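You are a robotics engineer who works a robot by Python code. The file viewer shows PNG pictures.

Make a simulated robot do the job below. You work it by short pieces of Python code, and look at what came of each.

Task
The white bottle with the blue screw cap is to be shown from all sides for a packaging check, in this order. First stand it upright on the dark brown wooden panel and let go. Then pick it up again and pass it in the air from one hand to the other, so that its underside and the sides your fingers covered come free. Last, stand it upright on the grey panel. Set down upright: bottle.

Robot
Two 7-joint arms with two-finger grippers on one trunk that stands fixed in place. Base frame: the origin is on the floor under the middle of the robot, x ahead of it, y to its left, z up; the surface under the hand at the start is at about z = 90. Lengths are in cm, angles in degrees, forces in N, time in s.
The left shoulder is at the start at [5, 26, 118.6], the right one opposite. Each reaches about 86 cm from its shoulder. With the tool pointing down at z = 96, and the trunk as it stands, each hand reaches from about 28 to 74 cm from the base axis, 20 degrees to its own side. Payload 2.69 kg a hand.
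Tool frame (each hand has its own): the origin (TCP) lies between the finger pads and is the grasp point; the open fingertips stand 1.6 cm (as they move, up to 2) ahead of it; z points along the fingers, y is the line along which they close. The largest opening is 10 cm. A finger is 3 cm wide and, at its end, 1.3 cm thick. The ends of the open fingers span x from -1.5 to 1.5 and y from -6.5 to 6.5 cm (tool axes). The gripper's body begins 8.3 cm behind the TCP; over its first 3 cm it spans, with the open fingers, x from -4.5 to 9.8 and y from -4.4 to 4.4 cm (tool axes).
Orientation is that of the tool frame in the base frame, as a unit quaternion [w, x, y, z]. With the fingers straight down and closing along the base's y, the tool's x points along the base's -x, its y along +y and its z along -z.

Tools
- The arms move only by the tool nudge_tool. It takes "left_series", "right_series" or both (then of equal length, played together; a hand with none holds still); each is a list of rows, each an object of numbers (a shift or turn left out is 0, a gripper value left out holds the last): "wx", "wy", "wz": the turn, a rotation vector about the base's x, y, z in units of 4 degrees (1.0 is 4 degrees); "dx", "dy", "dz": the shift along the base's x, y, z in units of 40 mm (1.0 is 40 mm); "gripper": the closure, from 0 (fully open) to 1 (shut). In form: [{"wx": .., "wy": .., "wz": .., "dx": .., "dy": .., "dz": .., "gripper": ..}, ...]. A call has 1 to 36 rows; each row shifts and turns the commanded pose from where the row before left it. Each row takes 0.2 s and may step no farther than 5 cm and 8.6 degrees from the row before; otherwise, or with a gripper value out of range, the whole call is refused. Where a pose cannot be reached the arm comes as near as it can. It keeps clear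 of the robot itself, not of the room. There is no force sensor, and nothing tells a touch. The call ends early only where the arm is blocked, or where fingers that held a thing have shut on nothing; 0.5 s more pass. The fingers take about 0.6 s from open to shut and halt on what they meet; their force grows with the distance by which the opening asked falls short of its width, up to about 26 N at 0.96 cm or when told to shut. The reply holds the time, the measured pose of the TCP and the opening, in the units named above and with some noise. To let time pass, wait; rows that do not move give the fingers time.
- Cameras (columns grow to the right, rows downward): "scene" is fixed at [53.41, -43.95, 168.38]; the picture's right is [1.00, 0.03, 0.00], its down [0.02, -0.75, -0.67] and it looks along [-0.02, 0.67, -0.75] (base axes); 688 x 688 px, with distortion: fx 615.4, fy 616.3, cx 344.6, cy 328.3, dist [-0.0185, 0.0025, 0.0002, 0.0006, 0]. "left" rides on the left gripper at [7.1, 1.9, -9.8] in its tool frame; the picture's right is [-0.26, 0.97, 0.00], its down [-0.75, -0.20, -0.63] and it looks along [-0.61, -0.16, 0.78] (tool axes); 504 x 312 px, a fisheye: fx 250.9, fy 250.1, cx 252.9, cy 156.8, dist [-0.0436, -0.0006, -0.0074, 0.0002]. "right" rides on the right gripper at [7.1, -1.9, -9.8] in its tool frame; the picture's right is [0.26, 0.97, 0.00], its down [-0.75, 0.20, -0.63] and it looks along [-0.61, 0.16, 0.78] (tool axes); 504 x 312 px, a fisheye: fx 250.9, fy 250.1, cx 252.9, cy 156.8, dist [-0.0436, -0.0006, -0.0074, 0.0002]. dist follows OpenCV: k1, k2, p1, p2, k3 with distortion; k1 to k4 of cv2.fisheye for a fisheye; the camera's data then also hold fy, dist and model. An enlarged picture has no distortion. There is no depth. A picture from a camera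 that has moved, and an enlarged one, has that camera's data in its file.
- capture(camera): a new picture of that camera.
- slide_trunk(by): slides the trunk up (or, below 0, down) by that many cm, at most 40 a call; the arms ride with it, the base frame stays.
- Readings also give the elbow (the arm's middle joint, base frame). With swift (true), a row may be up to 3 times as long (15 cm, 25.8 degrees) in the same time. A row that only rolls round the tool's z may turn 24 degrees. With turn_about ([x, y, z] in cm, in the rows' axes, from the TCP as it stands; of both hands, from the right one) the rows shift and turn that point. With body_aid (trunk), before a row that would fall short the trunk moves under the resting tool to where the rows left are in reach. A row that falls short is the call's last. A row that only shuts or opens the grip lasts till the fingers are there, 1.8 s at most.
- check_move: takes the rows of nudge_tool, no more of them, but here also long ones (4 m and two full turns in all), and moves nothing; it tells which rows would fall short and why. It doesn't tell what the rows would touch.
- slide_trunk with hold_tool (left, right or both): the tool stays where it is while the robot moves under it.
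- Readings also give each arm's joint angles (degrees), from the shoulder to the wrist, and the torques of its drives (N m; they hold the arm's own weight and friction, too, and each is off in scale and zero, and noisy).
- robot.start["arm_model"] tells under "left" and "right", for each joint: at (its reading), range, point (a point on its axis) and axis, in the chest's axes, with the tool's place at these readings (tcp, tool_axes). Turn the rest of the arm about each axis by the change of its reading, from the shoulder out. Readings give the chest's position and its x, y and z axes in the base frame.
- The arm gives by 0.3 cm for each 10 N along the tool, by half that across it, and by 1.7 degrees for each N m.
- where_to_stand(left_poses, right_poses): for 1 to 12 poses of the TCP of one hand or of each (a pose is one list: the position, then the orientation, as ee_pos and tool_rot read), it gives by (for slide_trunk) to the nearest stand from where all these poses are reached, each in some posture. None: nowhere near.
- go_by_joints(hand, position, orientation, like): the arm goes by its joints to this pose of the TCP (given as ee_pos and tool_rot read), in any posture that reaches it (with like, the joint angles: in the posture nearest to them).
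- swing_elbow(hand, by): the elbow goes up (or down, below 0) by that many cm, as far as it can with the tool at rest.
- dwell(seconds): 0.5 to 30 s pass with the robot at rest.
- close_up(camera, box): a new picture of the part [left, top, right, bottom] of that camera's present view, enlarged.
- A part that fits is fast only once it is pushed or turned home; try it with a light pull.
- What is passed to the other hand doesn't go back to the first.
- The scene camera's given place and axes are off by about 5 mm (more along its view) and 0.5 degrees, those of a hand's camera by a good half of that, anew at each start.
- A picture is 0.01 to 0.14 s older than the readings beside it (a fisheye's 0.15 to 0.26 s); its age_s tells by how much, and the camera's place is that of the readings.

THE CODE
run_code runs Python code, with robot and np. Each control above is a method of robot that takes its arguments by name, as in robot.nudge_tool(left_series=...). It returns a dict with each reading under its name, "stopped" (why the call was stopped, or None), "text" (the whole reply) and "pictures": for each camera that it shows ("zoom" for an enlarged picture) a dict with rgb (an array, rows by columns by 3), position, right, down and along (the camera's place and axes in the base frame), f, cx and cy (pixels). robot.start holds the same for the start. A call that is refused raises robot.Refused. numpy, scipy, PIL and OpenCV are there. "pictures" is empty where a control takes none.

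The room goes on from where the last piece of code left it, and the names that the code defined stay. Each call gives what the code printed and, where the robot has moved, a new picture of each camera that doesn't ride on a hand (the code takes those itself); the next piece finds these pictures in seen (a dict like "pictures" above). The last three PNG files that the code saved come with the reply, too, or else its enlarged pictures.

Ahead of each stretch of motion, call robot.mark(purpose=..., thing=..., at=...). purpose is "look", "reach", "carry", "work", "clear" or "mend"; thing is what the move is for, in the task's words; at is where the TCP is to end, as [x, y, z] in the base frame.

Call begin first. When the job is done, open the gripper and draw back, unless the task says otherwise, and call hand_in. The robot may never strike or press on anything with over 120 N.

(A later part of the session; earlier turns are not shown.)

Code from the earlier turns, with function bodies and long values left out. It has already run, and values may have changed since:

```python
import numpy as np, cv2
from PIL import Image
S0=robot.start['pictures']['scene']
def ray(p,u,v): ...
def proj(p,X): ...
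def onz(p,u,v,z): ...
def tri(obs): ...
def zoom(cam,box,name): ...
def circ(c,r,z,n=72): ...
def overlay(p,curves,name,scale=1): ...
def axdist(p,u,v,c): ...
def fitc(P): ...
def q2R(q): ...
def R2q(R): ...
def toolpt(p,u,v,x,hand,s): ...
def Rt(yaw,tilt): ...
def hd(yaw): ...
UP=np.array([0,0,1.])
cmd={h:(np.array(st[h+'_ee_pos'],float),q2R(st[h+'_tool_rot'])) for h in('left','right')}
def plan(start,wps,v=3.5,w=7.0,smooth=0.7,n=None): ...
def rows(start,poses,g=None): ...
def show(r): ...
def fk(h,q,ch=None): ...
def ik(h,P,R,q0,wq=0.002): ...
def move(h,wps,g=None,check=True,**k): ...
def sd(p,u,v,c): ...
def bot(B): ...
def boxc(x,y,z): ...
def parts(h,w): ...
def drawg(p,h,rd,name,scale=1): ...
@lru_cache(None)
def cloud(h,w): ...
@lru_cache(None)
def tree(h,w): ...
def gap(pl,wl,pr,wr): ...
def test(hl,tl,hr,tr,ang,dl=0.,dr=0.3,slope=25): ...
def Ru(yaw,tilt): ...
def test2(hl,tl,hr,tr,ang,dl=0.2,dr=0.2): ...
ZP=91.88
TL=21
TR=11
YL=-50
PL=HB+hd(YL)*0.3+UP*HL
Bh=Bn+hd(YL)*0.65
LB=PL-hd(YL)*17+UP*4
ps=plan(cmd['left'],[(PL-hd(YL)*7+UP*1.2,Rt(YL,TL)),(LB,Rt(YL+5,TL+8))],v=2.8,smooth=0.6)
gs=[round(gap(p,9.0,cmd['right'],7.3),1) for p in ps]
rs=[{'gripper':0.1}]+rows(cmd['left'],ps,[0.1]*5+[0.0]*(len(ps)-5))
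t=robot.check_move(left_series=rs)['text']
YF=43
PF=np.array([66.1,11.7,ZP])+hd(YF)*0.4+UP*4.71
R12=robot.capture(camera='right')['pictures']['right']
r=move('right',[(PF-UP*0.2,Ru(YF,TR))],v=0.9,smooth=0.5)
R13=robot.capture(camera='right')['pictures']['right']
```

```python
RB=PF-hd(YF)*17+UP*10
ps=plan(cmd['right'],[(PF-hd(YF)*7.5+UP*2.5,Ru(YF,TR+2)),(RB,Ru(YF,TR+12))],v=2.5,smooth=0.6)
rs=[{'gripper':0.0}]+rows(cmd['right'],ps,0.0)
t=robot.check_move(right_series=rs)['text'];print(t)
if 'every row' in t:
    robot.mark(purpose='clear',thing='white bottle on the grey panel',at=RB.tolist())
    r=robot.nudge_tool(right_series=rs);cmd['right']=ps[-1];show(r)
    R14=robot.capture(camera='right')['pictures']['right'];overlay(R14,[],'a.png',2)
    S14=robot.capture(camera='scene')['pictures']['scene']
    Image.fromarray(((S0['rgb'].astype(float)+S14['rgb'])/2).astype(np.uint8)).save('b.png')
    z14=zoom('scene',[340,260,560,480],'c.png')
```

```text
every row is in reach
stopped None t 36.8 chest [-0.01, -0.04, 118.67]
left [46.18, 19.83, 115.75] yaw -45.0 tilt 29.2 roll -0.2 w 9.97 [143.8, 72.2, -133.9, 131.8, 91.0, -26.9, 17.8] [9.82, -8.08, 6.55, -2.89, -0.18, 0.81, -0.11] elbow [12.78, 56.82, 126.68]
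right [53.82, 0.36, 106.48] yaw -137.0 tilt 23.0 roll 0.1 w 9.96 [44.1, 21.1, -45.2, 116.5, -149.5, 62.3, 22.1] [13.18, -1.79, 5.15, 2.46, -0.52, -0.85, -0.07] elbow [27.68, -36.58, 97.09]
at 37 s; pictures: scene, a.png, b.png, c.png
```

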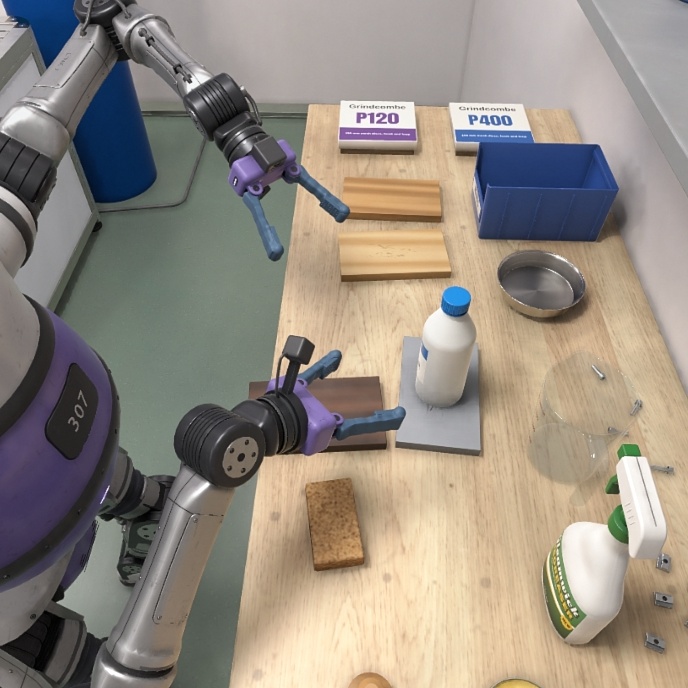

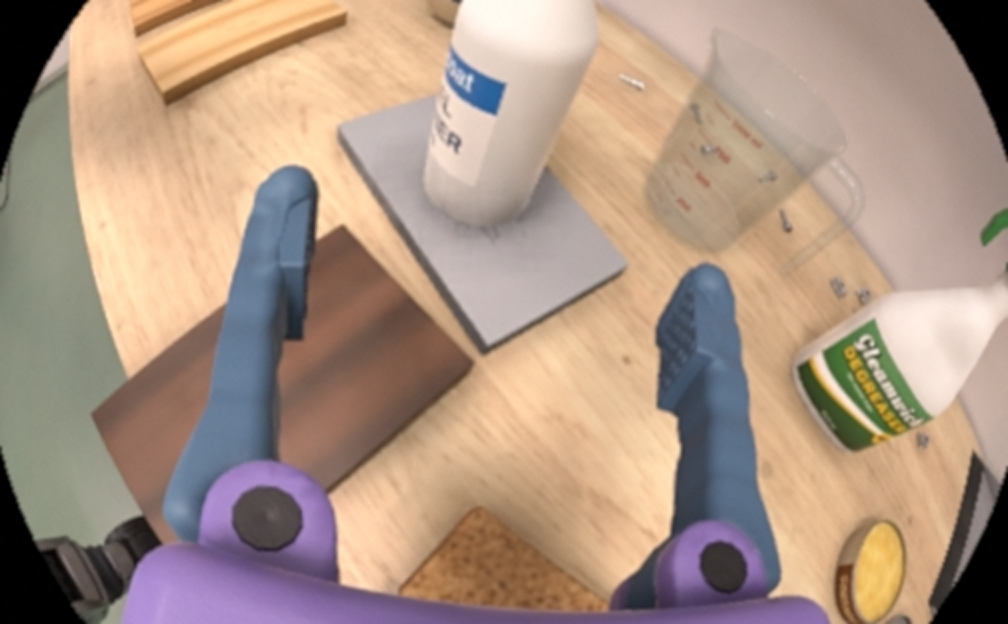

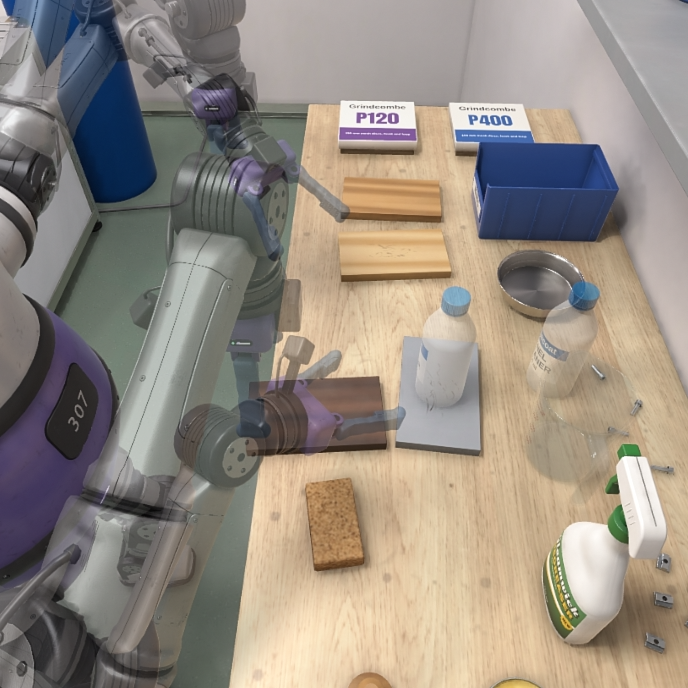

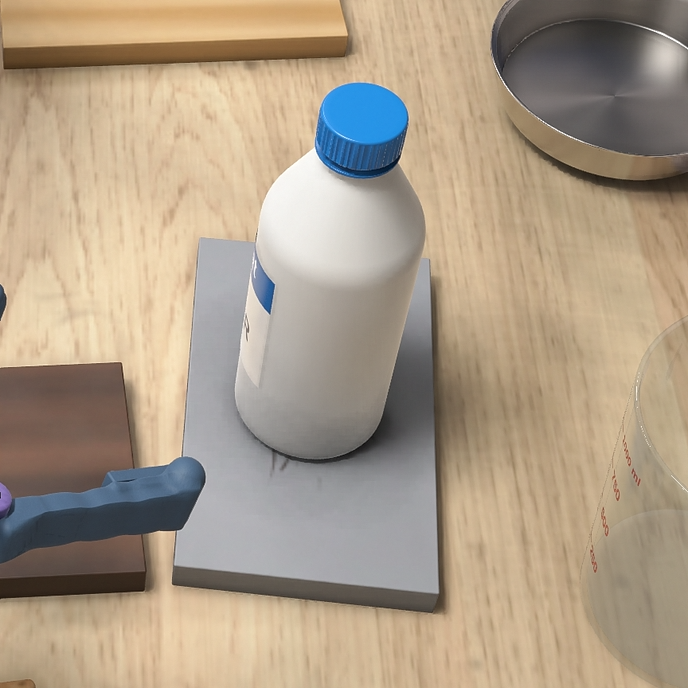

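Request:
hand_in()

```text
Handed in.
```

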